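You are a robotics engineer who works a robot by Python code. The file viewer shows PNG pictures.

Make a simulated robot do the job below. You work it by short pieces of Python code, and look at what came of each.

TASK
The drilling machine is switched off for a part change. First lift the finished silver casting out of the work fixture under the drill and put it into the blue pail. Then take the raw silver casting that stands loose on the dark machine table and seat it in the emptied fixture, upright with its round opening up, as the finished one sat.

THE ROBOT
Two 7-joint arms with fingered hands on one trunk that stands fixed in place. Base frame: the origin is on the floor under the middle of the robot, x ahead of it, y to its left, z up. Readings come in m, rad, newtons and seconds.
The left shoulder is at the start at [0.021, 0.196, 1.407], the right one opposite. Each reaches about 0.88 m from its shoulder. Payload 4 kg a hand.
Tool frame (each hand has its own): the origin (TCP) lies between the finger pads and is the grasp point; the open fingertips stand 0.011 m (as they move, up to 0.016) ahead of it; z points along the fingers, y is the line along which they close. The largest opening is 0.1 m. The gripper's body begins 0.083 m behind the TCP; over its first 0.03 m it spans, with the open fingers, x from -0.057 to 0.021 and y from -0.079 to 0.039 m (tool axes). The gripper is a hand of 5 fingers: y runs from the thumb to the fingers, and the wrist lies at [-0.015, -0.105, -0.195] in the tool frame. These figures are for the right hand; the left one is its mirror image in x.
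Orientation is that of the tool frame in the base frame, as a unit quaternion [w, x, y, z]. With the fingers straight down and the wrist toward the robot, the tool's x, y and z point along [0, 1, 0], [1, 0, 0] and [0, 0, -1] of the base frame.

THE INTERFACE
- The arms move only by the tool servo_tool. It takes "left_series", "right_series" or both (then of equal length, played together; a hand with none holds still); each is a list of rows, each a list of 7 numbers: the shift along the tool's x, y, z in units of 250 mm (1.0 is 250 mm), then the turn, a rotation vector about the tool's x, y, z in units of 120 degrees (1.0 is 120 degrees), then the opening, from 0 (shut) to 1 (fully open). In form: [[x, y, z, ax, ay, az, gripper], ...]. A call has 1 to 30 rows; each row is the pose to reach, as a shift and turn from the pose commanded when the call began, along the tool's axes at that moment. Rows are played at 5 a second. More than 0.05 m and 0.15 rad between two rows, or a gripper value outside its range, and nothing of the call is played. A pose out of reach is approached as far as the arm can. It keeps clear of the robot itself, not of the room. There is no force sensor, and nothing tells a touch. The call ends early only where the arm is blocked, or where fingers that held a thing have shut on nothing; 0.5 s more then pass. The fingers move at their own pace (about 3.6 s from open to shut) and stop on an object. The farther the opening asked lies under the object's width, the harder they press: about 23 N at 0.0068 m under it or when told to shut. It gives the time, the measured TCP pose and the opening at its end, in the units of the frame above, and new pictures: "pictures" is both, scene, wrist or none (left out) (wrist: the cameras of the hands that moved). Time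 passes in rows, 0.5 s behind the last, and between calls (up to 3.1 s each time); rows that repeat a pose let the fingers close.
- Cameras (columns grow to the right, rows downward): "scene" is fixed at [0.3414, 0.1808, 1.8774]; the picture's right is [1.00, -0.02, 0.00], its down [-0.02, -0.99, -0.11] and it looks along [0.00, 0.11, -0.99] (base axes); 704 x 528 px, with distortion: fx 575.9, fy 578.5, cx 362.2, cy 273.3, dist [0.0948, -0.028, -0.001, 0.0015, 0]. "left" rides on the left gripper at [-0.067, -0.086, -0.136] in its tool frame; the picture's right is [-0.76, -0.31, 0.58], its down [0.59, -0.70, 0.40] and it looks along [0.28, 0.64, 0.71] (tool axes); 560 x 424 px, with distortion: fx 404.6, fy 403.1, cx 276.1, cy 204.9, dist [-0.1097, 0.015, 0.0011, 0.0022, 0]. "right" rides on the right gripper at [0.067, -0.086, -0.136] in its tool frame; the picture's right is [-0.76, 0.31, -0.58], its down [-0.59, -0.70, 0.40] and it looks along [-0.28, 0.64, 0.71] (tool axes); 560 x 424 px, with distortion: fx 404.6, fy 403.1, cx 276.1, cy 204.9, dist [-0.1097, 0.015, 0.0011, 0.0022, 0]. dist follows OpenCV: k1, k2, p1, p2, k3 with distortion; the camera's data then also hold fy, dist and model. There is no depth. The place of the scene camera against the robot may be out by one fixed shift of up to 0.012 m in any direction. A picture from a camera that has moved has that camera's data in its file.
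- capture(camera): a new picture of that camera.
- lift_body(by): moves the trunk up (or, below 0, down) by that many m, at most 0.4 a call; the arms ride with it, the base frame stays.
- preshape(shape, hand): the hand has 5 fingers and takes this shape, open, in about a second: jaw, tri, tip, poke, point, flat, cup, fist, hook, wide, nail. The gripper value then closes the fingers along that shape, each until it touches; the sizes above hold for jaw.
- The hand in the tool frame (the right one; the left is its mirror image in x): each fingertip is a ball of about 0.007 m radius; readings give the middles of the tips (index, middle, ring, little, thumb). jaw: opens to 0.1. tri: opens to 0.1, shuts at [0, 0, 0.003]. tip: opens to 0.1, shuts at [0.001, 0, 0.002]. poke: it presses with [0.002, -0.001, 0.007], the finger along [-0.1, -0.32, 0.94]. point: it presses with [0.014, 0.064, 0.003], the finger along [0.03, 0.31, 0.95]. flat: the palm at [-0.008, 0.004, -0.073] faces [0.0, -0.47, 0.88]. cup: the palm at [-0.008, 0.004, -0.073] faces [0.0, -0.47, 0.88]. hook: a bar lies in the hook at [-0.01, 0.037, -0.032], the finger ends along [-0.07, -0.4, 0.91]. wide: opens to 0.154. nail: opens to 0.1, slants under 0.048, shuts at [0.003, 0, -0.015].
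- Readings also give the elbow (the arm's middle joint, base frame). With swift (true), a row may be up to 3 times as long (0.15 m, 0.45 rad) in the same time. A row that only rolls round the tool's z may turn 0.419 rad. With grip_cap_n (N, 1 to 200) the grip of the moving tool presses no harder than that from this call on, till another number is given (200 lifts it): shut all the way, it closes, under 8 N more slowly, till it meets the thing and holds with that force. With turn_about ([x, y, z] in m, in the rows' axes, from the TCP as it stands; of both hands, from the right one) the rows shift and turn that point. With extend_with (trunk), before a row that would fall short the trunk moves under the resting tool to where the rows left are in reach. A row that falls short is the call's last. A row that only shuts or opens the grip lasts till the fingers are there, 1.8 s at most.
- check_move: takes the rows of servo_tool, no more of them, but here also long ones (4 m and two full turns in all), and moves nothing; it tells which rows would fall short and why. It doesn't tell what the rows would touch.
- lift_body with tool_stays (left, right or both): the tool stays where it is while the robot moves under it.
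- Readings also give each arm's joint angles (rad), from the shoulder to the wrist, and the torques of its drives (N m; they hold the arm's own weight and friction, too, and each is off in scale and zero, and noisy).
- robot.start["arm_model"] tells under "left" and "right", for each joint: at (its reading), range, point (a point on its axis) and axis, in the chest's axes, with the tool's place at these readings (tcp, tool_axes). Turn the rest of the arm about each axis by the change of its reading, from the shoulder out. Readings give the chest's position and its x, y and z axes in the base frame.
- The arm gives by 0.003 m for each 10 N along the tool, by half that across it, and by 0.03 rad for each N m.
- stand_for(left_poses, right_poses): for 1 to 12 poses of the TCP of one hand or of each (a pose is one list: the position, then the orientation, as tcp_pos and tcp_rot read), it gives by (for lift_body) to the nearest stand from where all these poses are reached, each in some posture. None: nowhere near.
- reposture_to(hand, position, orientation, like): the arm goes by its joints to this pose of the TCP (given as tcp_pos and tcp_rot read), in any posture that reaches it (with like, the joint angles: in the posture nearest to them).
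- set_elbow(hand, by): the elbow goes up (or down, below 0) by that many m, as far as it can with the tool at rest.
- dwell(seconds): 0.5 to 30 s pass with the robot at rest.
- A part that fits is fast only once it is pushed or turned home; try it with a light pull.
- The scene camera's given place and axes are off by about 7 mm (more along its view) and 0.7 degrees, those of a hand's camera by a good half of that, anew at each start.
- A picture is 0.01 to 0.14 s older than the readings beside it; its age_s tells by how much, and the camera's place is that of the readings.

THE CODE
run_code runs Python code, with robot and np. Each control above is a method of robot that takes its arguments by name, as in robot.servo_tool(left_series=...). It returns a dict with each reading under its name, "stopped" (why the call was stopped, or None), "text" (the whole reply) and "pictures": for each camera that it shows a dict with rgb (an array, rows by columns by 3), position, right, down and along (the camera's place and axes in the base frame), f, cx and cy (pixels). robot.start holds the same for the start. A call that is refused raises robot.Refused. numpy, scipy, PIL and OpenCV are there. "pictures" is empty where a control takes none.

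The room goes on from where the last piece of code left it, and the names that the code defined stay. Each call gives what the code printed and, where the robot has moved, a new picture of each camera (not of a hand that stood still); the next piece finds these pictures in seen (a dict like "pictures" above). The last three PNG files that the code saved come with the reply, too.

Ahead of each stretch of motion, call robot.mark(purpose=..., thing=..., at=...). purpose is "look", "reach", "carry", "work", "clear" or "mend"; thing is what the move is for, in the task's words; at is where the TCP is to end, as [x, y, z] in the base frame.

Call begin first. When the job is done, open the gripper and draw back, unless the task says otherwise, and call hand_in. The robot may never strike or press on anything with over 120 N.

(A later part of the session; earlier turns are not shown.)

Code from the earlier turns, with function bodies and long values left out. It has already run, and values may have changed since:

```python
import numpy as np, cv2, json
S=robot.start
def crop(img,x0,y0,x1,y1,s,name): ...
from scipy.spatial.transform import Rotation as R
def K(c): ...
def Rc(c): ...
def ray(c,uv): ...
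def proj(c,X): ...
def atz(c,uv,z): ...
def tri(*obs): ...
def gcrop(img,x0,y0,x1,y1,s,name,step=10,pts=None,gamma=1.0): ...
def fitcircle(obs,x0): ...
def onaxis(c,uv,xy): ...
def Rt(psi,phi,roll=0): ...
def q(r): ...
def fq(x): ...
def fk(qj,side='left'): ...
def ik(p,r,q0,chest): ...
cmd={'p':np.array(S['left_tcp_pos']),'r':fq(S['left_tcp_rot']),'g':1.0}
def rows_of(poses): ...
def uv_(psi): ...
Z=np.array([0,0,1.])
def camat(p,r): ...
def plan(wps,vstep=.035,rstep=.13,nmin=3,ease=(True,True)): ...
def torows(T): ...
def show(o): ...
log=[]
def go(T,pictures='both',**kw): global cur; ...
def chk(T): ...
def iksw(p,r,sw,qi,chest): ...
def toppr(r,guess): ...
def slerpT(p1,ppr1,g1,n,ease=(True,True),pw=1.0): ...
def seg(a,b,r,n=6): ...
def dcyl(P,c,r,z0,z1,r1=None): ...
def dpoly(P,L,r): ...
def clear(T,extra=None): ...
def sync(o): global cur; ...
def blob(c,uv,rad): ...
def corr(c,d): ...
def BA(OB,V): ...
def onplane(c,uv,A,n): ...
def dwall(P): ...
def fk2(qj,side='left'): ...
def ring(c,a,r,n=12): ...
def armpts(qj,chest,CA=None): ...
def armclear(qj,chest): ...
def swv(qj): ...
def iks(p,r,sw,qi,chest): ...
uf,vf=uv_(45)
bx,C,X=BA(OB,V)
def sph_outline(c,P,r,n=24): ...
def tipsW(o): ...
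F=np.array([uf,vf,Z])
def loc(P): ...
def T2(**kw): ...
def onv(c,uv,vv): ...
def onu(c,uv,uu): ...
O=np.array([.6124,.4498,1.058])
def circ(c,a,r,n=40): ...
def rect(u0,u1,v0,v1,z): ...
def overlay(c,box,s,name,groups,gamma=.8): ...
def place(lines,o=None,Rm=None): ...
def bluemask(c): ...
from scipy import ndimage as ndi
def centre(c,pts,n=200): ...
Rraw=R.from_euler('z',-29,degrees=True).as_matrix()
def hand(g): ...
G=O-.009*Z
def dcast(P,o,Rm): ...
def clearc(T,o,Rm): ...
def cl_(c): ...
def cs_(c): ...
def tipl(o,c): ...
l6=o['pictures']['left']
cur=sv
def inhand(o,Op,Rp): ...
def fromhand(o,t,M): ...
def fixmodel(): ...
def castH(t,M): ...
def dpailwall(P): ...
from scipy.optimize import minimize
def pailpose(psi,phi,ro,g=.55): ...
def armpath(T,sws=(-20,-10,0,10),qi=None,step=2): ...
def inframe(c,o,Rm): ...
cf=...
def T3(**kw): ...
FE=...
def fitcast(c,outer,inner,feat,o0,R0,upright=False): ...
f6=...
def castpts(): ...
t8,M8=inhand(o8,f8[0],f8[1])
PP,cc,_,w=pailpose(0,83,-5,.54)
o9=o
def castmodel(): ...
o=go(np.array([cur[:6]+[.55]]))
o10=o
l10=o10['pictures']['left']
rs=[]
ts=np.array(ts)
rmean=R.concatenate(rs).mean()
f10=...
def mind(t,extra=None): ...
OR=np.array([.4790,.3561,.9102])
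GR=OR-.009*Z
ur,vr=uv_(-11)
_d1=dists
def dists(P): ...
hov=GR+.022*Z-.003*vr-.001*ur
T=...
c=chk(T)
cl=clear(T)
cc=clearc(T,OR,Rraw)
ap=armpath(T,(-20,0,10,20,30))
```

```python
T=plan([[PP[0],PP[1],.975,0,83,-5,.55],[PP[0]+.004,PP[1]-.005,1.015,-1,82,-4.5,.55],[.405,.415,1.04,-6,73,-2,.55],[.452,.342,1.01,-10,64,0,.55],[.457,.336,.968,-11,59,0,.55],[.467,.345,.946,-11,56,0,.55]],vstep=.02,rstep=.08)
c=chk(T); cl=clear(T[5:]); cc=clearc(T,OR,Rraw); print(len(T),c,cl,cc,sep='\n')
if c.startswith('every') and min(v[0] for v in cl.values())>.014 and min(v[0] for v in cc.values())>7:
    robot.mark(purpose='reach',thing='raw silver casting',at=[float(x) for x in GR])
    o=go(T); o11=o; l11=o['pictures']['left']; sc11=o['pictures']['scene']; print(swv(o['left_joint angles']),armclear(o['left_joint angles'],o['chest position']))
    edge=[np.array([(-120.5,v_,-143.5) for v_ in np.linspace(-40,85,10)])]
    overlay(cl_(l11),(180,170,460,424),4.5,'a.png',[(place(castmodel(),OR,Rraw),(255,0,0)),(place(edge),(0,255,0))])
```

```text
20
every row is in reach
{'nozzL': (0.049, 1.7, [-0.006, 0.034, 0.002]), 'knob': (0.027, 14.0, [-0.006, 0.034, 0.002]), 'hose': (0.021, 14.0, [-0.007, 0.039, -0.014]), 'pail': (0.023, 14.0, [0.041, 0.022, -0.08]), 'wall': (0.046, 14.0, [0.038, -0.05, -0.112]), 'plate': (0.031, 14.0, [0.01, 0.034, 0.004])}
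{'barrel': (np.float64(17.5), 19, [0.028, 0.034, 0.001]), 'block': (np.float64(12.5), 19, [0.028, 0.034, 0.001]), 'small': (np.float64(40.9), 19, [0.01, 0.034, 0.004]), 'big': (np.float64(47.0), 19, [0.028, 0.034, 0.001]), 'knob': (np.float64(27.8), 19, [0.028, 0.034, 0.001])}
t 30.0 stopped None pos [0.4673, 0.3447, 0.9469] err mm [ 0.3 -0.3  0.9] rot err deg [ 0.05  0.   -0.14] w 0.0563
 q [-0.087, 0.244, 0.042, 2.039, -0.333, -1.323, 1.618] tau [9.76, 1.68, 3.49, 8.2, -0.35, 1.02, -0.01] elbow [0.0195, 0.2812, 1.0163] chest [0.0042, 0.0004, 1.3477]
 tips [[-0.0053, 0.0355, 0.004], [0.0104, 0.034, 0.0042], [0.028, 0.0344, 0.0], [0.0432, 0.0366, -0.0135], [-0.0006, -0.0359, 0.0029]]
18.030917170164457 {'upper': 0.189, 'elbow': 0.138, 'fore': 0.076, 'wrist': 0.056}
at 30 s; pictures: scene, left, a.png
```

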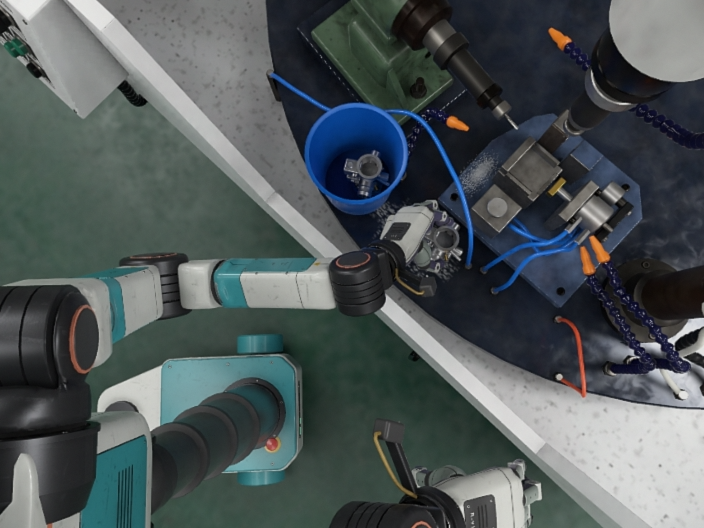

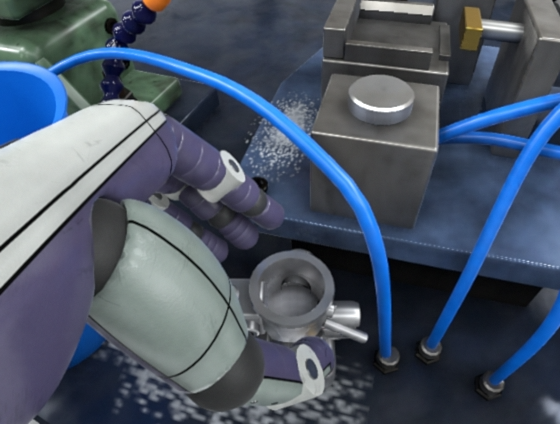

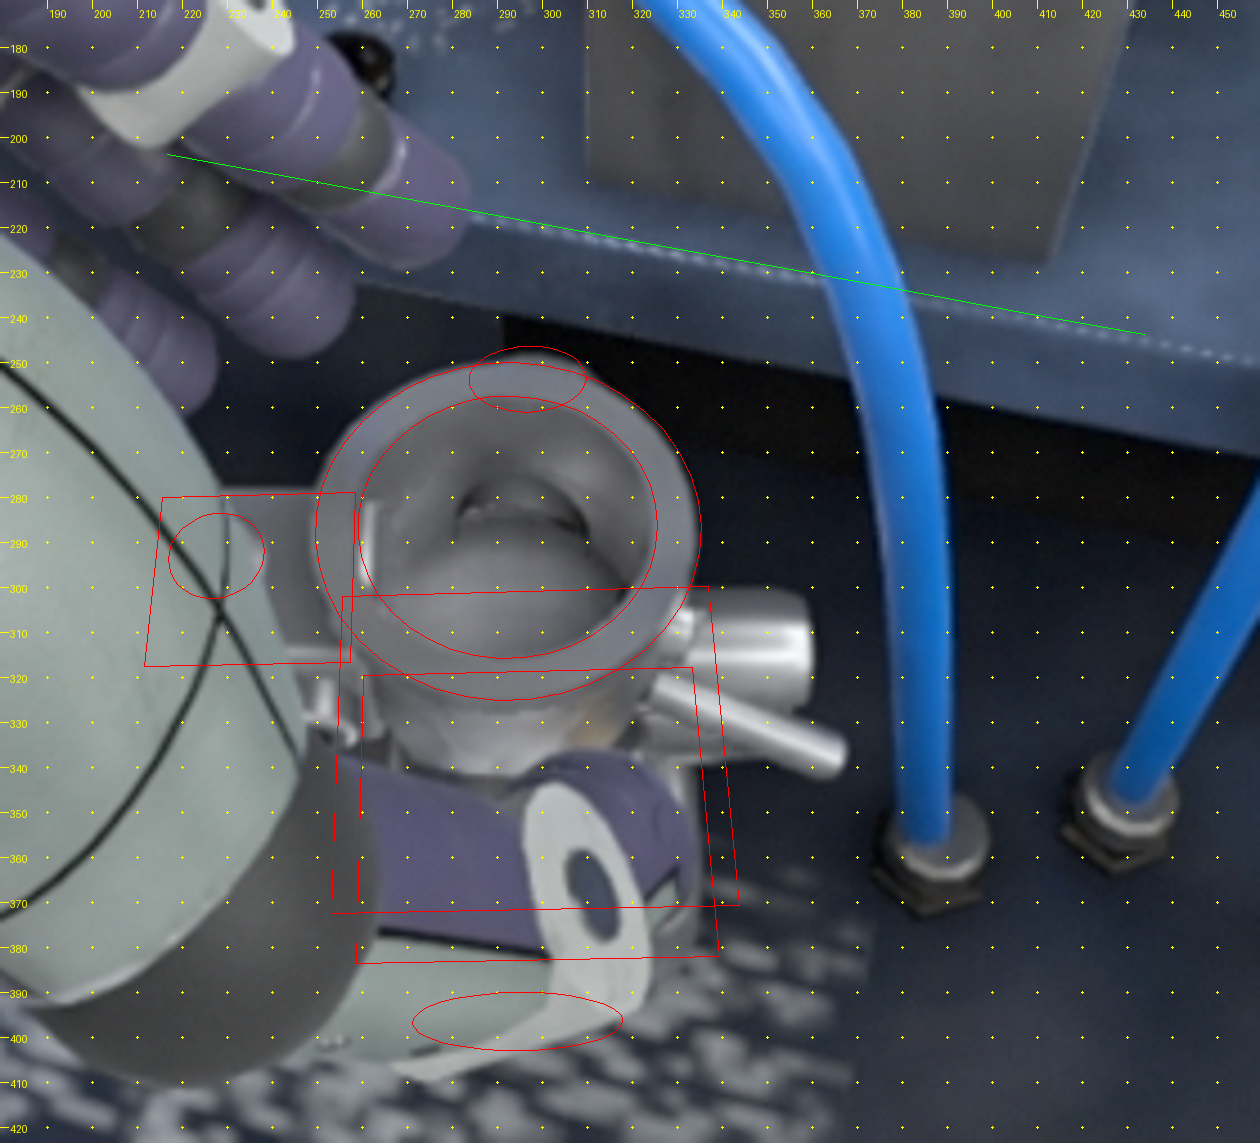

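```python
c11=cl_(camat((np.array(o11['left_tcp_pos'])+cmd['p'])/2,cmd['r']))
f11=fitcast(c11,[(248.7,286),(334.3,286.5),(291,324.5),(260,260),(322,260)],[(258.5,286),(324.5,286),(292,256.3),(291,315)],dict(pin=(365.5,338),stub=(357.5,314.5)),OR,Rraw,True); print(f11[0],np.degrees(np.arctan2(f11[1][1,0],f11[1][0,0])),f11[2],atz(c11,(291.6,285.3),OR[2]))
GR2=GR-.0012*vr-.001*ur
T=plan([list(GR2+.027*Z-.001*vr)+[-11,55,0,.52],list(GR2+.016*Z)+[-11,55,0,.52],list(GR2)+[-11,55,0,.52]],vstep=.007)
c=chk(T); cl=clear(T); cc=clearc(T,OR,Rraw); ap=armpath(T,(0,20,30)); print(len(T),c,cl,cc,ap,sep='\n')
```

```text
[0.4796 0.3571 0.9118] -31.979378383728285 0.7938821922929838 [0.4799 0.3572 0.9102]
9
every row is in reach
{'knob': (0.014, 5.0, [-0.006, 0.033, 0.002]), 'hose': (0.013, 2.3, [-0.009, 0.045, -0.037]), 'pail': (0.021, 2.0, [0.041, 0.022, -0.08]), 'wall': (0.022, 8.0, [0.015, -0.058, -0.133]), 'plate': (0.003, 5.7, [-0.006, 0.033, 0.002])}
{'barrel': (np.float64(2.2), 7, [-0.006, 0.033, 0.002]), 'block': (np.float64(5.9), 4, [0.043, 0.033, -0.014]), 'small': (np.float64(3.1), 8, [-0.006, 0.033, 0.002]), 'big': (np.float64(5.4), 8, [0.0, -0.033, 0.003]), 'knob': (np.float64(21.9), 8, [-0.0, -0.035, -0.004])}
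{0: 0.022, 20: 0.022, 30: 0.022}
at 30 s; pictures: scene
```

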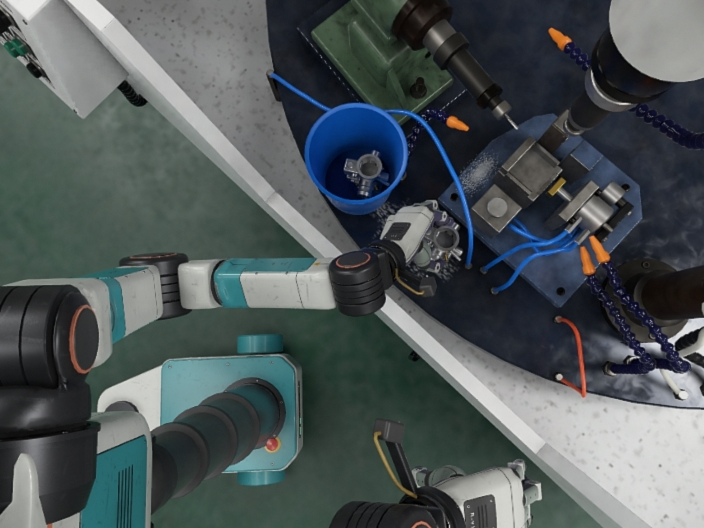

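```python
OR=np.array([.4795,.3567,.9108]); Rraw=R.from_euler('z',-30.5,degrees=True).as_matrix(); GR=OR-.009*Z; ur,vr=uv_(-12.5)
GR2=GR-.0013*vr-.001*ur
T=plan([list(GR2+.027*Z-.001*vr)+[-12.5,55,0,.52],list(GR2+.016*Z)+[-12.5,55,0,.52],list(GR2)+[-12.5,55,0,.52]],vstep=.007)
c=chk(T); cl=clear(T); cc=clearc(T,OR,Rraw); print(len(T),c,cl,cc,sep='\n')
if c.startswith('every') and min(v[0] for v in cl.values())>=.001 and min(v[0] for v in cc.values())>1.5:
    o=go(T); o12=o; l12=o['pictures']['left']; sc12=o['pictures']['scene']; print(swv(o['left_joint angles']),armclear(o['left_joint angles'],o['chest position']))
    c12=cl_(camat(cmd['p'],cmd['r'])); c12['rgb']=l12['rgb']
    overlay(c12,(200,170,480,424),4.5,'a.png',[(place(castmodel(),OR,Rraw),(255,0,0)),(place(edge),(0,255,0))])
```

```text
9
every row is in reach
{'knob': (0.013, 5.0, [-0.006, 0.033, 0.002]), 'hose': (0.012, 2.7, [-0.009, 0.045, -0.037]), 'pail': (0.02, 2.7, [0.041, 0.022, -0.08]), 'wall': (0.023, 8.0, [0.015, -0.067, -0.145]), 'plate': (0.002, 5.7, [-0.006, 0.033, 0.002])}
{'barrel': (np.float64(2.1), 7, [-0.006, 0.033, 0.002]), 'block': (np.float64(5.8), 4, [0.043, 0.033, -0.014]), 'small': (np.float64(3.1), 8, [-0.006, 0.033, 0.002]), 'big': (np.float64(5.4), 8, [0.0, -0.033, 0.003]), 'knob': (np.float64(22.0), 8, [-0.0, -0.035, -0.004])}
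t 32.2 stopped None pos [0.4771, 0.3554, 0.9013] err mm [-1.1 -0.2 -0.5] rot err deg [0.22 0.22 0.04] w 0.0554
 q [-0.096, 0.241, 0.052, 1.894, -0.335, -1.154, 1.651] tau [10.05, 2.03, 3.35, 8.64, -0.38, 0.81, -0.02] elbow [0.0187, 0.281, 1.0129] chest [0.0042, 0.0005, 1.3477]
 tips [[-0.0063, 0.0341, 0.005], [0.0114, 0.0323, 0.0033], [0.029, 0.0332, 0.0001], [0.043, 0.0354, -0.0134], [0.0003, -0.0342, 0.0029]]
18.986769247792083 {'upper': 0.191, 'elbow': 0.14, 'fore': 0.041, 'wrist': 0.023}
at 32 s; pictures: scene, left, a.png
```

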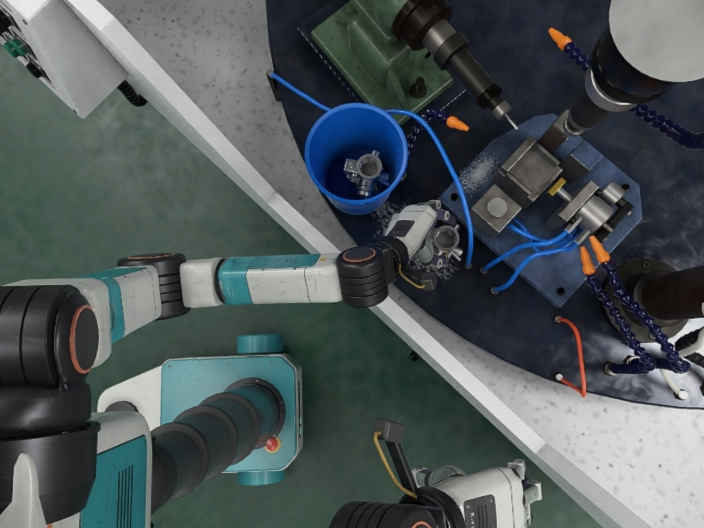

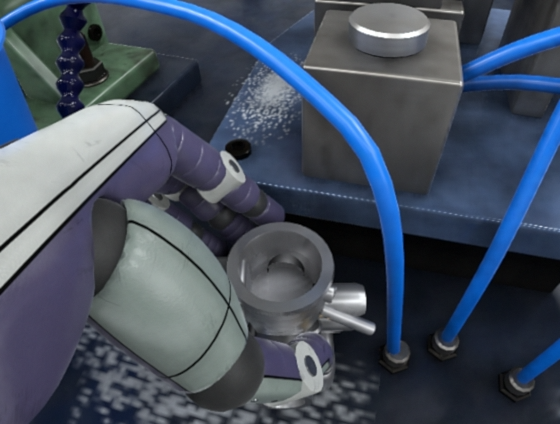

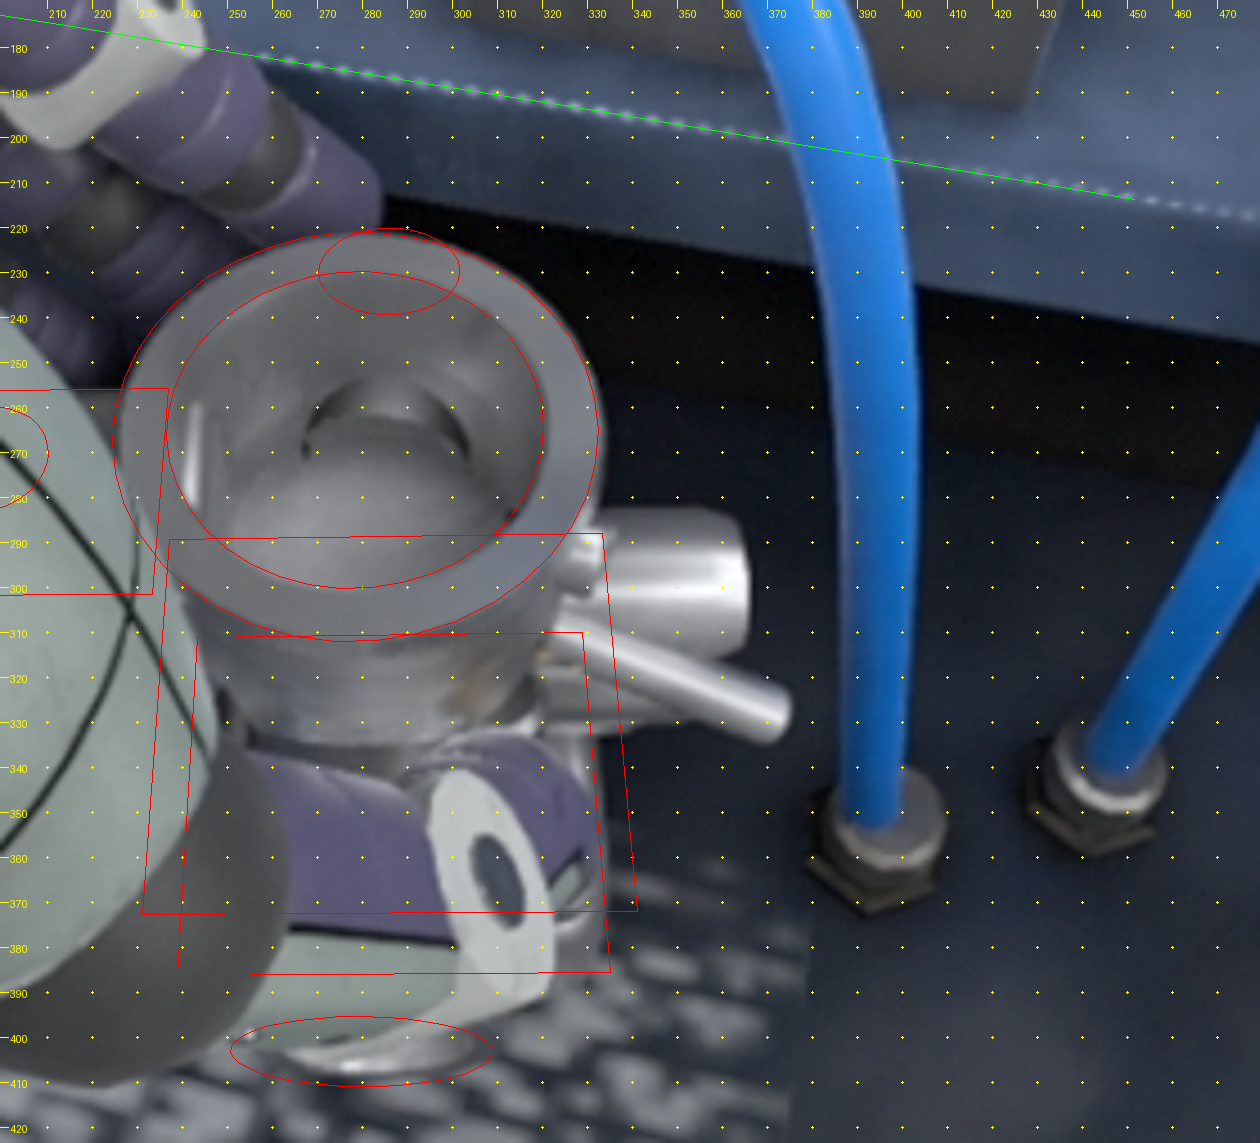

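```python
T=np.array([list(GR2+d*vr)+[-12.5,55,0,g] for d,g in ((.0002,.47),(.0008,.42),(.0016,.37),(.0024,.33),(.003,.31),(.003,.31))])
o=go(T); o13=o; l13=o['pictures']['left']
def handcam(img,p=None,r=None):
    c=cl_(camat(cmd['p'] if p is None else p,cmd['r'] if r is None else r)); c['rgb']=img['rgb']; return c
overlay(handcam(l13),(200,190,400,424),5,'a.png',[(place(castmodel(),OR,Rraw),(255,0,0))])
```

```text
t 35.7 stopped None pos [0.4774, 0.3569, 0.9015] err mm [-1.5 -1.7 -0.3] rot err deg [0.22 0.22 0.04] w 0.0348
 q [-0.094, 0.244, 0.056, 1.888, -0.332, -1.15, 1.649] tau [9.9, 1.92, 3.47, 7.56, -0.41, 0.63, -0.05] elbow [0.0203, 0.2792, 1.0137] chest [0.0041, 0.0003, 1.3478]
 tips [[-0.0056, 0.0263, 0.0039], [0.0112, 0.0245, 0.0039], [0.0268, 0.0238, -0.0005], [0.0431, 0.0229, -0.0117], [-0.0002, -0.0241, 0.0024]]
at 36 s; pictures: scene, left, a.png
```

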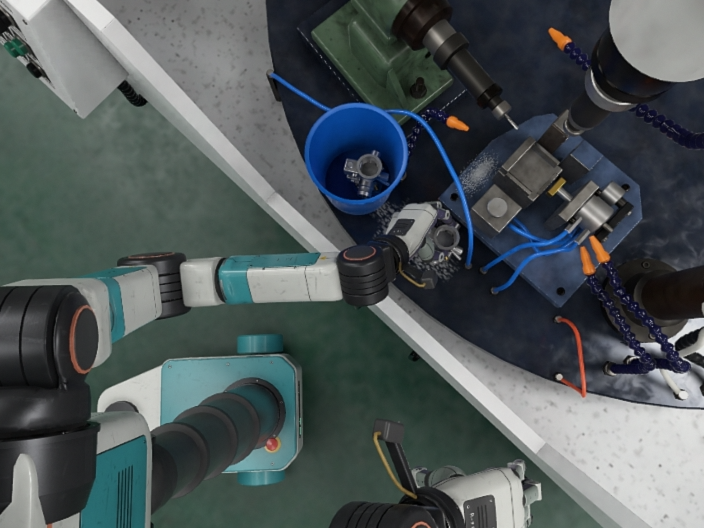

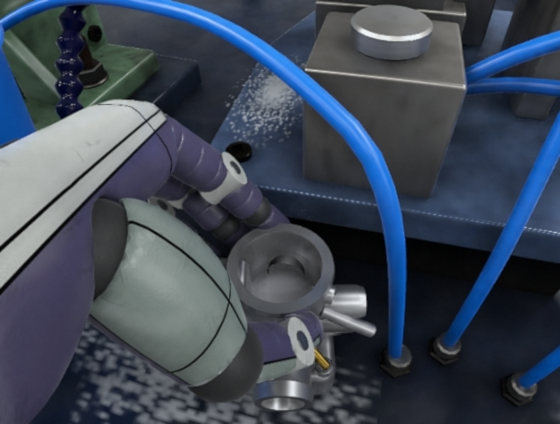

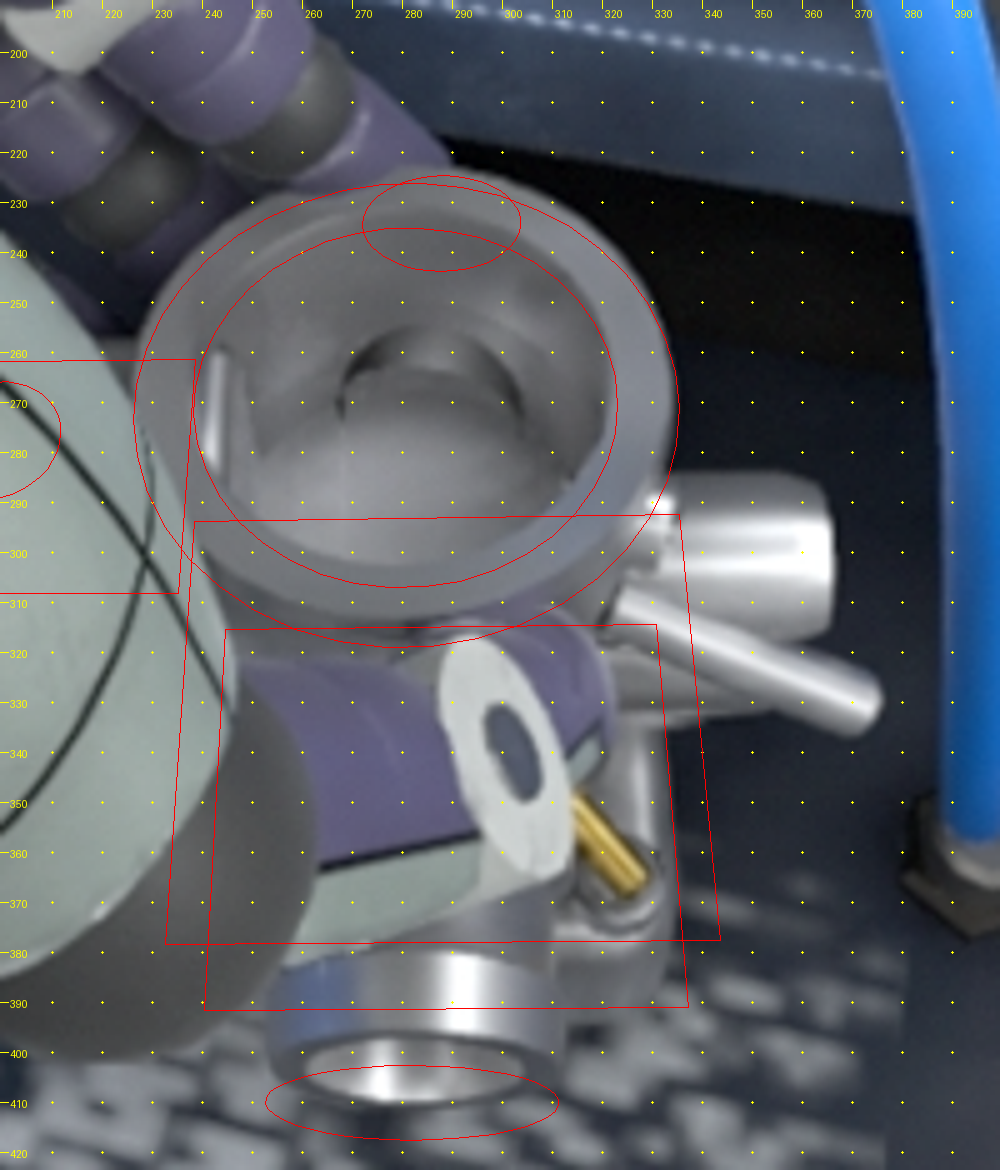

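```python
def inh(Op,Rp,p=None,r=None):
    p=cmd['p'] if p is None else p; r=cmd['r'] if r is None else r
    return r.inv().apply(Op-p),r.inv().as_matrix()@Rp
f13=fitcast(handcam(l13),[(225.3,268),(334.3,267),(270,223.5),(278,313.5)],[(237.3,268),(321.7,267),(280,232),(279,302.5)],dict(pin=(373.5,330),brass=(327,366.5),big=(282.5,403.7),stub=(363.5,300.5)),OR,Rraw)
print(f13[0],np.degrees(R.from_matrix(Rraw.T@f13[1]).as_rotvec()),f13[2])
t13,M13=inh(f13[0],f13[1]); CH=castH(t13,M13)
g=.27; P0=np.array(cur[:3]); sv=list(cur); pre=G-.06*uf+.048*Z
T0=np.array([list(P0+a*Z-b*uf)+[-12.5,55,0,g] for a,b in ((0,0),(.002,.002),(.005,.0055),(.011,.010),(.021,.015))])
cur=list(T0[-1]); T1=plan([[.459,.333,.955,-12.5,55,0,g],[.458,.322,1.02,-8,55,0,g],[.478,.33,1.085,10,55,0,g],[.525,.367,1.108,35,55,0,g],list(pre)+[54,55,0,g]],vstep=.02,rstep=.08,ease=(False,True)); cur=sv
T=np.vstack([T0,T1]); c=chk(T); cl=clear(T[2:]); c2=clear(T[2:],CH); ap=armpath(T,(-20,0,10,20,30)); print(len(T),c,cl,c2,ap,sep='\n')
```

```text
[0.4804 0.3594 0.9096] [ 0.1048 -1.8561 -1.2128] 1.05253264461885
25
every row is in reach
{'drill': (0.053, 22.0, [0.0, -0.02, 0.003]), 'knob': (0.025, 0.0, [-0.007, 0.024, -0.006]), 'hose': (0.026, 2.0, [-0.009, 0.04, -0.037]), 'pail': (0.02, 2.0, [0.041, 0.022, -0.08]), 'wall': (0.025, 0.0, [0.015, -0.058, -0.133]), 'plate': (0.014, 0.0, [-0.007, 0.024, -0.006])}
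{'drill': (0.036, 22.0, [-0.026, -0.018, 0.022]), 'side': (0.046, 22.0, [0.0, 0.015, 0.068]), 'clamp': (0.049, 22.0, [0.028, -0.03, 0.08]), 'knob': (0.023, 1.7, [-0.012, 0.032, 0.022]), 'hose': (0.008, 0.0, [-0.026, -0.018, 0.022]), 'wall': (0.06, 6.7, [0.044, -0.036, 0.022]), 'plate': (0.004, 0.0, [-0.012, 0.032, 0.022])}
{-20: 0.024, 0: 0.024, 10: 0.024, 20: 0.024, 30: 0.024}
at 36 s; pictures: scene
```

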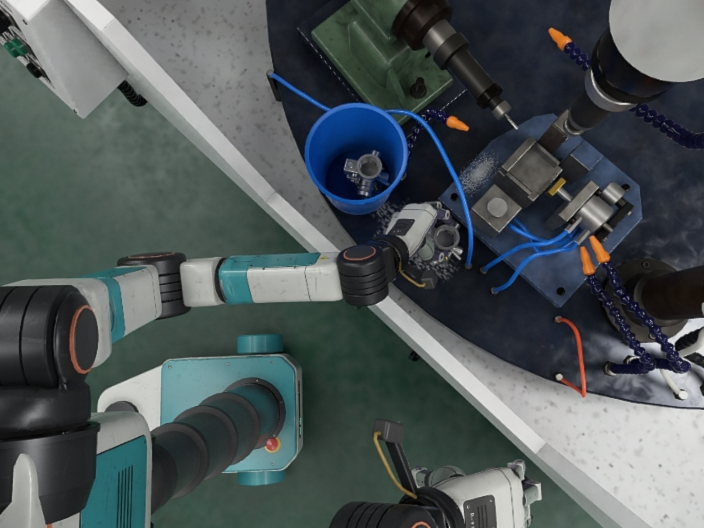

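```python
c3=clear(T[5:],CH); ap=armpath(T[7:],(-20,0,10,20,30)); print(c3,ap)
if min(v[0] for v in c3.values())>.012 and min(ap.values())>.035:
    robot.mark(purpose='carry',thing='raw silver casting',at=[float(x) for x in G])
    o=go(T); o14=o; l14=o['pictures']['left']; sc14=o['pictures']['scene']; print(swv(o['left_joint angles']),armclear(o['left_joint angles'],o['chest position']))
    gcrop(l14['rgb'],210,205,400,424,5.5,'a.png',gamma=.75)
    overlay(handcam(l14),(300,230,540,424),5,'b.png',[(place(fixmodel()),(0,255,0))])
```

```text
{'drill': (0.036, 19.0, [-0.026, -0.018, 0.022]), 'side': (0.046, 19.0, [0.0, 0.015, 0.068]), 'clamp': (0.049, 19.0, [0.028, -0.03, 0.08]), 'knob': (0.033, 0.0, [-0.009, 0.031, 0.029]), 'hose': (0.011, 2.3, [0.0, 0.015, 0.068]), 'wall': (0.06, 3.7, [0.044, -0.036, 0.022]), 'plate': (0.025, 0.0, [-0.009, 0.031, 0.029])} {-20: 0.085, 0: 0.085, 10: 0.078, 20: 0.071, 30: 0.044}
at 36 s; pictures: none, as the robot has not moved
```

```python
sv=list(cur); cur=list(T0[-1]); T1=plan([[.454,.329,.955,-12.5,55,0,g],[.450,.317,1.02,-8,55,0,g],[.473,.328,1.085,10,55,0,g],[.525,.367,1.108,35,55,0,g],list(pre)+[54,55,0,g]],vstep=.02,rstep=.08,ease=(False,True)); cur=sv
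T=np.vstack([T0,T1]); c=chk(T); cl=clear(T[3:]); c3=clear(T[5:],CH); ap=armpath(T[7:],(-20,0,10,20,30)); print(len(T),c,cl,c3,ap,sep='\n')
if c.startswith('every') and min(v[0] for v in cl.values())>.015 and min(v[0] for v in c3.values())>.014 and min(ap.values())>.035:
    robot.mark(purpose='carry',thing='raw silver casting',at=[float(x) for x in G])
    o=go(T); o14=o; l14=o['pictures']['left']; sc14=o['pictures']['scene']; print(swv(o['left_joint angles']),armclear(o['left_joint angles'],o['chest position']))
    gcrop(l14['rgb'],210,205,400,424,5.5,'a.png',gamma=.75)
    overlay(handcam(l14),(300,230,540,424),5,'b.png',[(place(fixmodel()),(0,255,0))])
```

```text
26
every row is in reach
{'drill': (0.053, 22.0, [0.0, -0.02, 0.003]), 'knob': (0.029, 0.0, [-0.007, 0.024, -0.006]), 'hose': (0.026, 1.0, [-0.009, 0.04, -0.037]), 'pail': (0.02, 1.0, [0.041, 0.022, -0.08]), 'wall': (0.026, 0.0, [0.015, -0.058, -0.133]), 'plate': (0.019, 0.0, [-0.007, 0.024, -0.006])}
{'drill': (0.036, 20.0, [-0.026, -0.018, 0.022]), 'side': (0.046, 20.0, [0.0, 0.015, 0.068]), 'clamp': (0.049, 20.0, [0.028, -0.03, 0.08]), 'knob': (0.034, 20.0, [0.07, -0.012, 0.053]), 'hose': (0.018, 2.3, [0.0, 0.015, 0.068]), 'wall': (0.051, 4.0, [0.044, -0.036, 0.022]), 'plate': (0.027, 0.0, [-0.009, 0.031, 0.029])}
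{-20: 0.079, 0: 0.079, 10: 0.078, 20: 0.071, 30: 0.042}
t 41.5 stopped None pos [0.5696, 0.4059, 1.0975] err mm [-0.4 -1.5  0.5] rot err deg [ 0.11 -0.19 -0.25] w 0.031
 q [0.801, 0.031, 0.101, 1.269, -1.021, -1.998, 2.149] tau [27.5, 0.3, -0.57, 7.79, -0.71, 0.63, -0.02] elbow [0.2886, 0.2083, 1.1264] chest [0.0045, 0.0005, 1.3473]
 tips [[-0.0055, 0.0195, 0.0035], [0.0117, 0.0253, 0.0037], [0.0275, 0.0214, -0.0002], [0.0428, 0.0201, -0.0109], [-0.0009, -0.0234, 0.0023]]
-2.964679604682393 {'upper': 0.187, 'elbow': 0.118, 'fore': 0.113, 'wrist': 0.25}
at 41 s; pictures: scene, left, a.png, b.png
```

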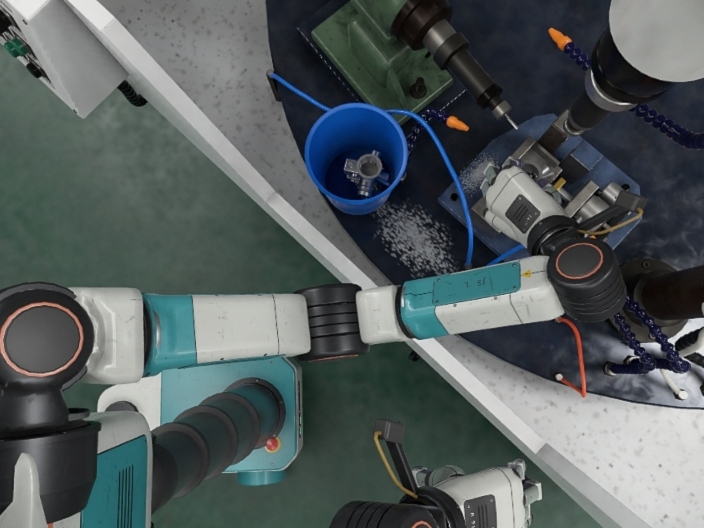

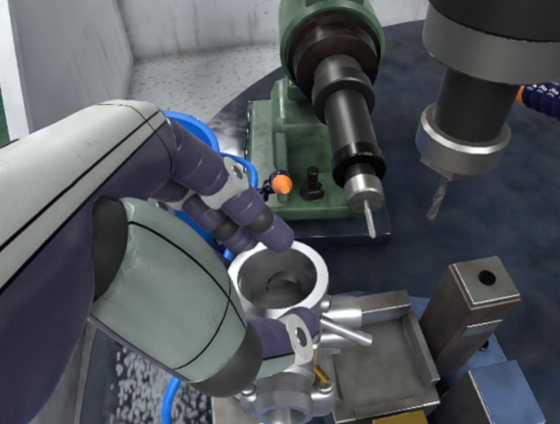

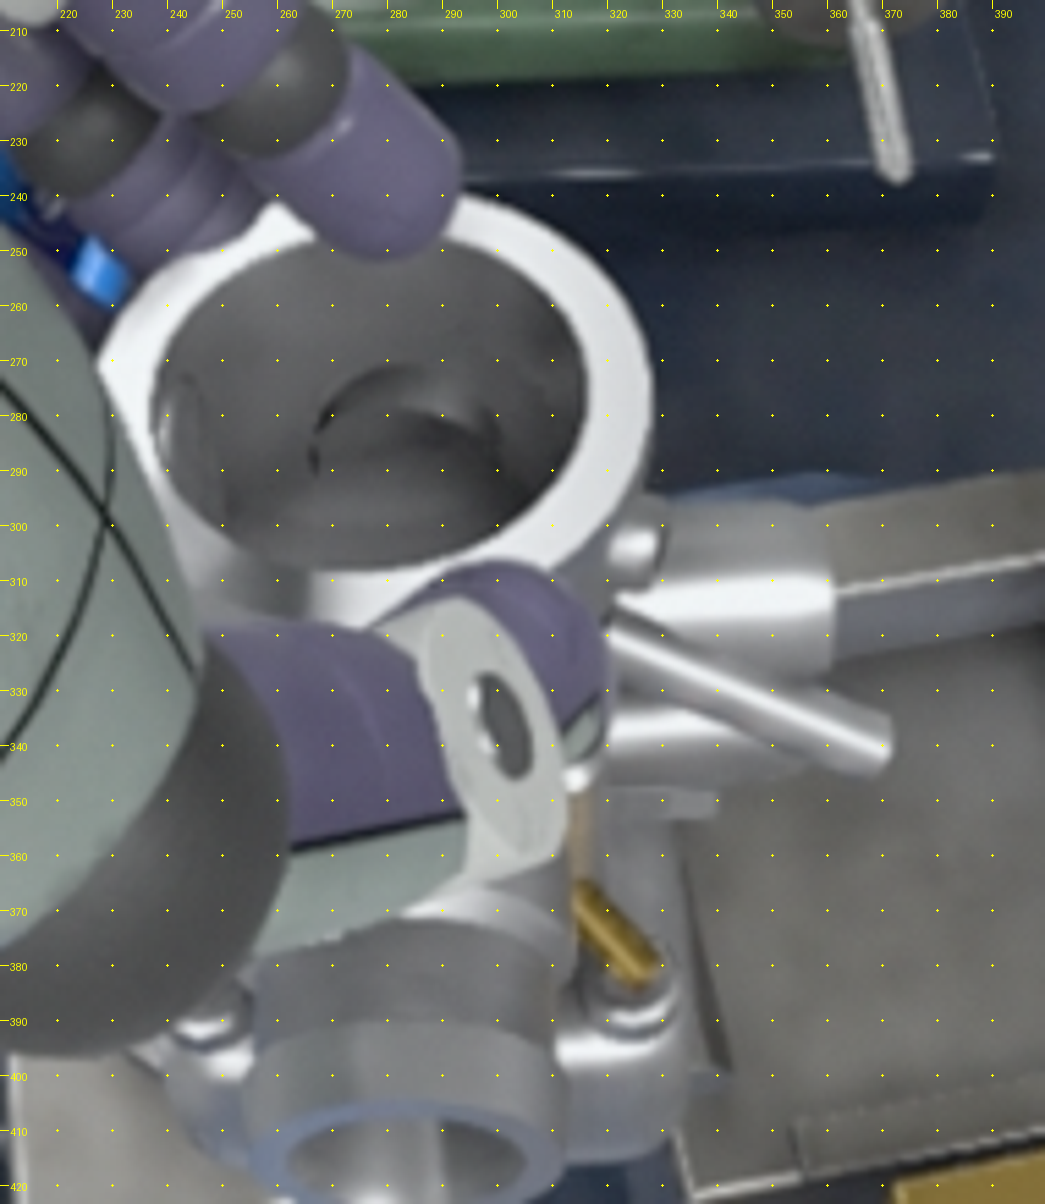

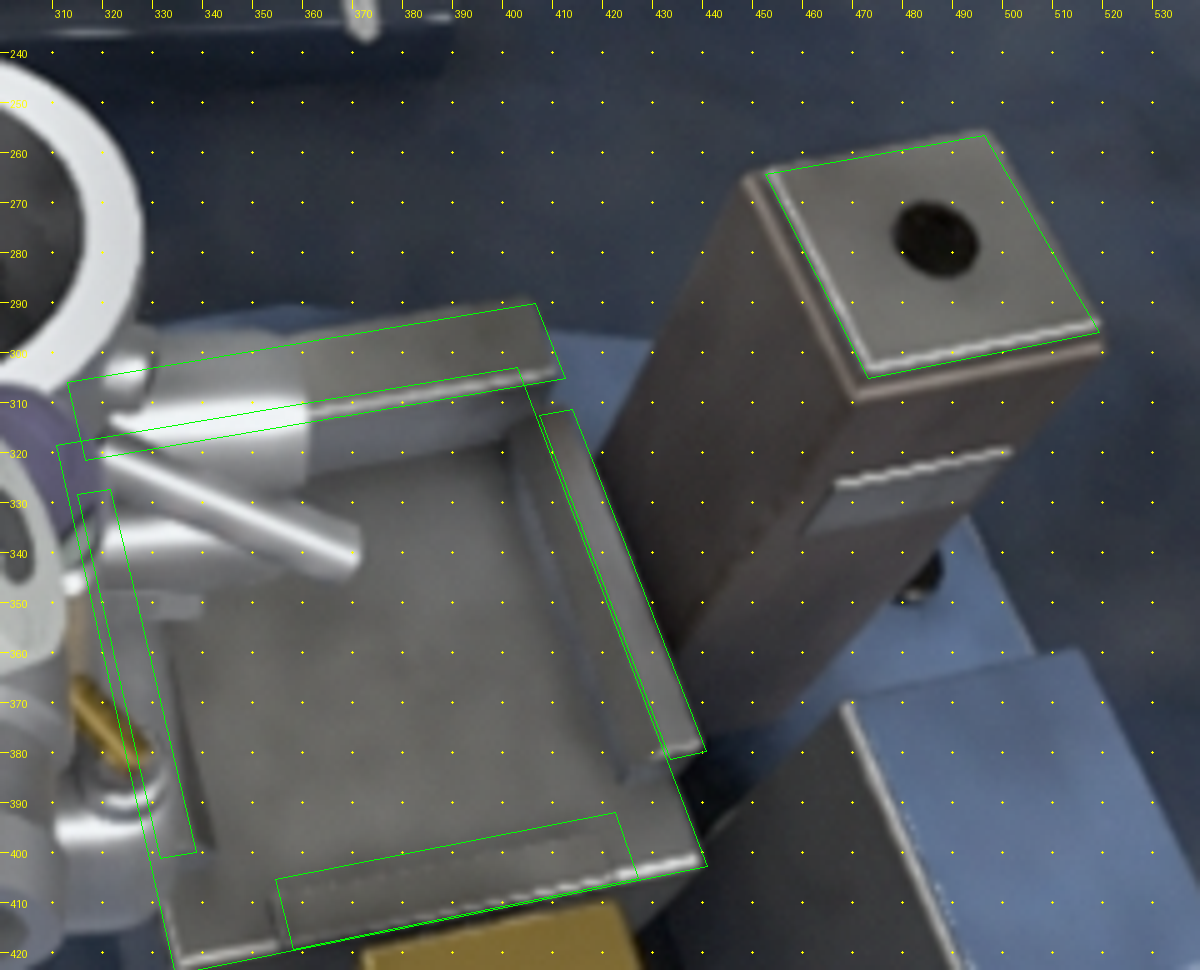

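```python
print('change since',np.abs(seen['left']['rgb'][230:420,230:380].astype(float)-l14['rgb'][230:420,230:380]).mean())
a=cv2.cvtColor(l14['rgb'][250:420,250:330],cv2.COLOR_RGB2GRAY).astype(np.float32); b=cv2.cvtColor(seen['left']['rgb'][250:420,250:330],cv2.COLOR_RGB2GRAY).astype(np.float32); print(cv2.phaseCorrelate(a,b))
c14=handcam(l14)
f14=fitcast(c14,[(328.3,277),(227.5,270),(294,240.2),(316,252),(240,252.5),(320,300),(270,318.5)],[(236.7,280),(316.8,275),(290,248),(265,248),(274,308.5),(305,298),(245,259)],dict(pin=(369.5,340),brass=(327,381.5),big=(283.5,415),stub=(359.5,312)),*fromhand(dict(left_tcp_rot=q(cmd['r']),left_tcp_pos=cmd['p']),t13,M13))
t14,M14=inh(f14[0],f14[1]); print('rim',loc(f14[0]),'rot',np.degrees(R.from_matrix(F@f14[1]).as_rotvec()),f14[2])
print('shift',(M13.T@(t14-t13)*1000).round(1),np.degrees(R.from_matrix(M13.T@M14).as_rotvec()).round(1))
print('tips in casting frame',((np.array(o14['left_fingertips'])-t14)@M14*1000).round(1))
overlay(c14,(210,205,400,424),5.5,'a.png',[(place(castmodel(),f14[0],f14[1]),(255,0,0))])
overlay(cs_(sc14),(470,130,590,240),9,'b.png',[(place(castmodel(),f14[0],f14[1]),(255,0,0))])
rS=R.from_matrix(F.T@M14.T); pS=O-rS.apply(t14); print('seat',pS,loc(pS),toppr(rS,[63,55,0]))
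CH=castH(t14,M14); print('lowest',loc(cmd['r'].apply(CH[:,:3])+cmd['p'])[:,2].min())
```

```text
change since 5.859438596491228
((-0.03503353589861291, 0.014255260811452786), 1.0091609689924452)
rim [-60.2   2.6  36.7] rot [-7.6064 -2.4571 -9.4371] 2.347550151518192
shift [ -1.9   1.1 -10.1] [-7.5 -1.3  0.9]
tips in casting frame [[  0.9  17.5   4.9]
 [-14.7  19.8  -4.1]
 [-28.2  12.1 -10.3]
 [-45.5   5.  -10.3]
 [ 10.  -24.   -2.7]]
seat [0.6149 0.4484 1.0599] [ 0.8 -2.8  1.9] [57.9901 55.9628 -9.6236]
lowest -57.4
at 41 s; pictures: a.png, b.png
```

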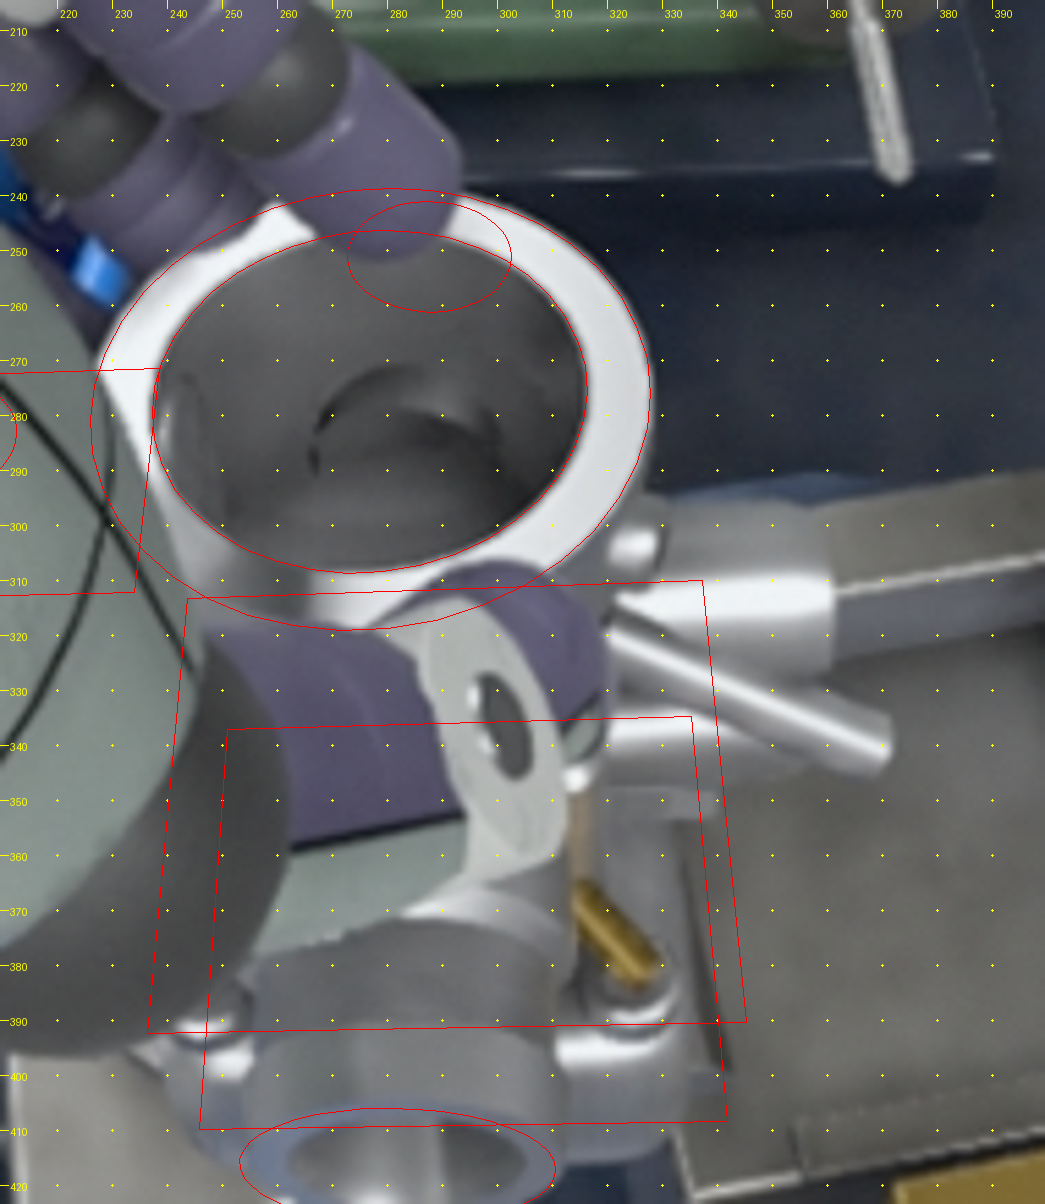

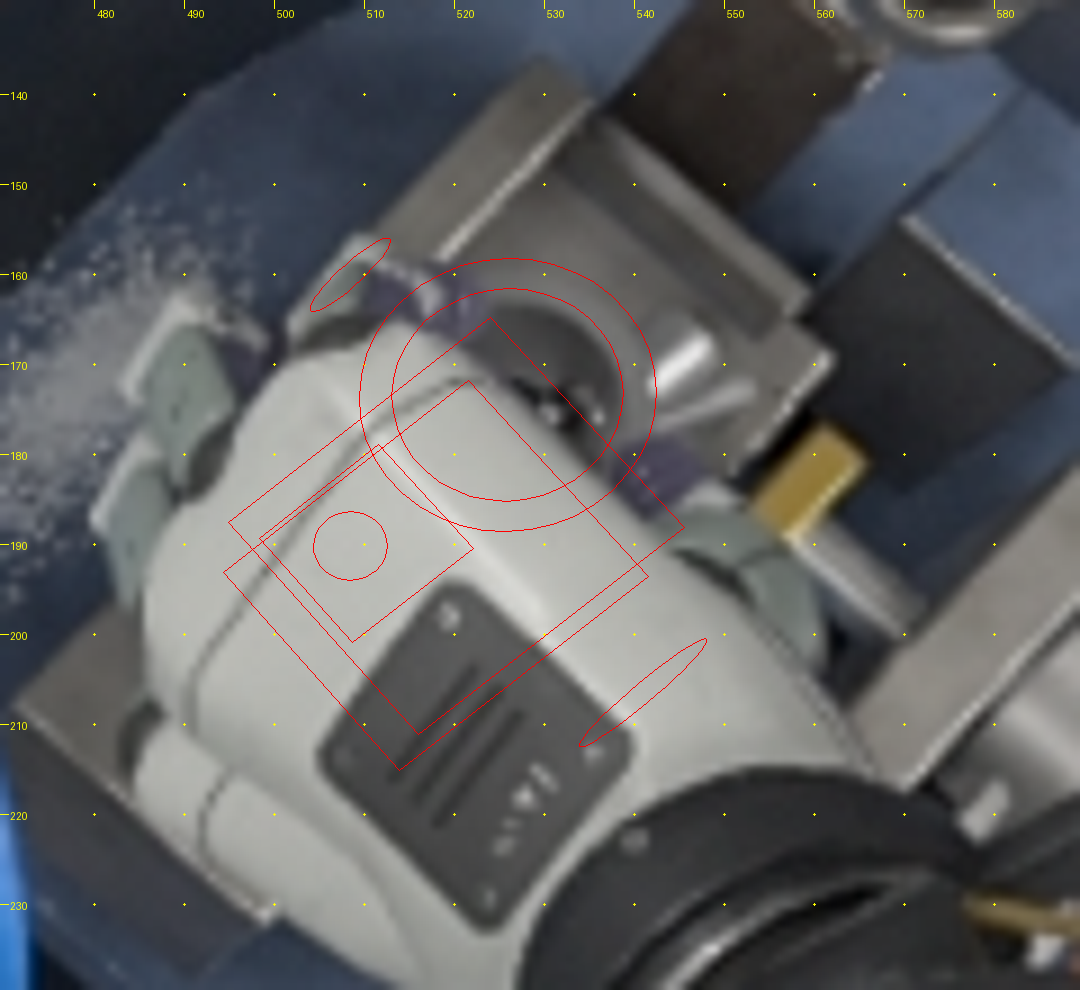

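```python
def edgepts(c,o_,R_,rad,angs,w=3.):
    g=ndi.gaussian_filter(c['rgb'].astype(float).mean(2),.6); out=[]
    for a in np.radians(angs):
        d=np.array([np.cos(a),np.sin(a),0]); p,p2=proj(c,[o_+R_@(d*rad),o_+R_@(d*(rad+.001))]); n=(p2-p)/np.linalg.norm(p2-p)
        s=np.linspace(-w,w,41); v=ndi.map_coordinates(g,(p+s[:,None]*n)[:,::-1].T,order=3); dv=np.abs(np.gradient(v,s)); i=dv.argmax()
        if dv[i]>8 and 1<i<39: out.append(tuple(p+s[i]*n))
    return out
po=edgepts(c14,f14[0],f14[1],.0221,list(range(-35,70,8))+[140,148,156]); pi_=edgepts(c14,f14[0],f14[1],.0171,list(range(-95,70,8))+list(range(115,215,8)))
c6=inframe(cl_(l6),f6[0],f6[1])
for z in (-75,-82,-90.5): print('base edge from l6',atz(c6,(320,398),z/1000)*1000,'from l4',atz(cf['l4'],(365,410.5),z/1000)*1000)
FE['s1']=atz(c6,(323.7,376),-.0612); FE['s2']=atz(cf['l4'],(367.5,394.5),-.0612); print(FE['s1']*1000,FE['s2']*1000)
res={}
for nm,ft in (('all',dict(pin=(369.5,340),brass=(327,381.5),big=(283.5,415.5),stub=(359.5,312),s1=(323.7,389),s2=(246.5,391.7))),('nobig',dict(pin=(369.5,340),brass=(327,381.5),s1=(323.7,389),s2=(246.5,391.7))),('pin',dict(pin=(369.5,340)))):
    f=fitcast(c14,po,pi_,ft,f14[0],f14[1]); res[nm]=f; ci=inframe(c14,f[0],f[1])
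    print(nm,loc(f[0]),np.degrees(R.from_matrix(F@f[1]).as_rotvec()).round(1),round(f[2],1),'base',loc(f[0]+f[1]@[0,0,-.0905]),'edge',atz(ci,(320,415.5),-.082)*1000,{k:(proj(ci,FE[k])[0]-v).round(1).tolist() for k,v in ft.items()})
gcrop(l14['rgb'],210,205,400,424,5.5,'a.png',gamma=.75,pts=po+pi_)
gcrop(l6['rgb'],210,205,400,424,5.5,'b.png',gamma=.75)
```

```text
base edge from l6 [ 17.0073 -30.3522 -75.    ] from l4 [-20.1044 -28.8263 -75.    ]
base edge from l6 [ 17.3475 -28.4566 -82.    ] from l4 [-18.1264 -27.0843 -82.    ]
base edge from l6 [ 17.7608 -26.1549 -90.5   ] from l4 [-15.7247 -24.969  -90.5   ]
[ 18.641  -23.6765 -61.2   ] [-20.1221 -23.2561 -61.2   ]
all [-60.3   2.3  37.2] [-7.7 -2.1 -8.9] 2.6 base [-58.  -10.1 -52.4] edge [ 16.0408 -28.4992 -82.    ] {'pin': [1.4, -0.9], 'brass': [-1.4, -1.3], 'big': [-1.5, 2.6], 'stub': [-0.2, -1.6], 's1': [0.6, 0.5], 's2': [-0.3, -1.1]}
nobig [-60.4   2.1  37.6] [-7.9 -2.  -8.8] 1.5 base [-58.2 -10.6 -52. ] edge [ 16.1059 -28.1397 -82.    ] {'pin': [1.5, -0.7], 'brass': [-1.4, -0.9], 's1': [0.6, 1.0], 's2': [-0.6, -0.5]}
pin [-60.3   2.3  37.2] [-7.6 -1.5 -9.4] 0.7 base [-58.9  -9.8 -52.5] edge [ 17.1197 -28.4131 -82.    ] {'pin': [0.4, 0.1]}
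at 41 s; pictures: a.png, b.png
```

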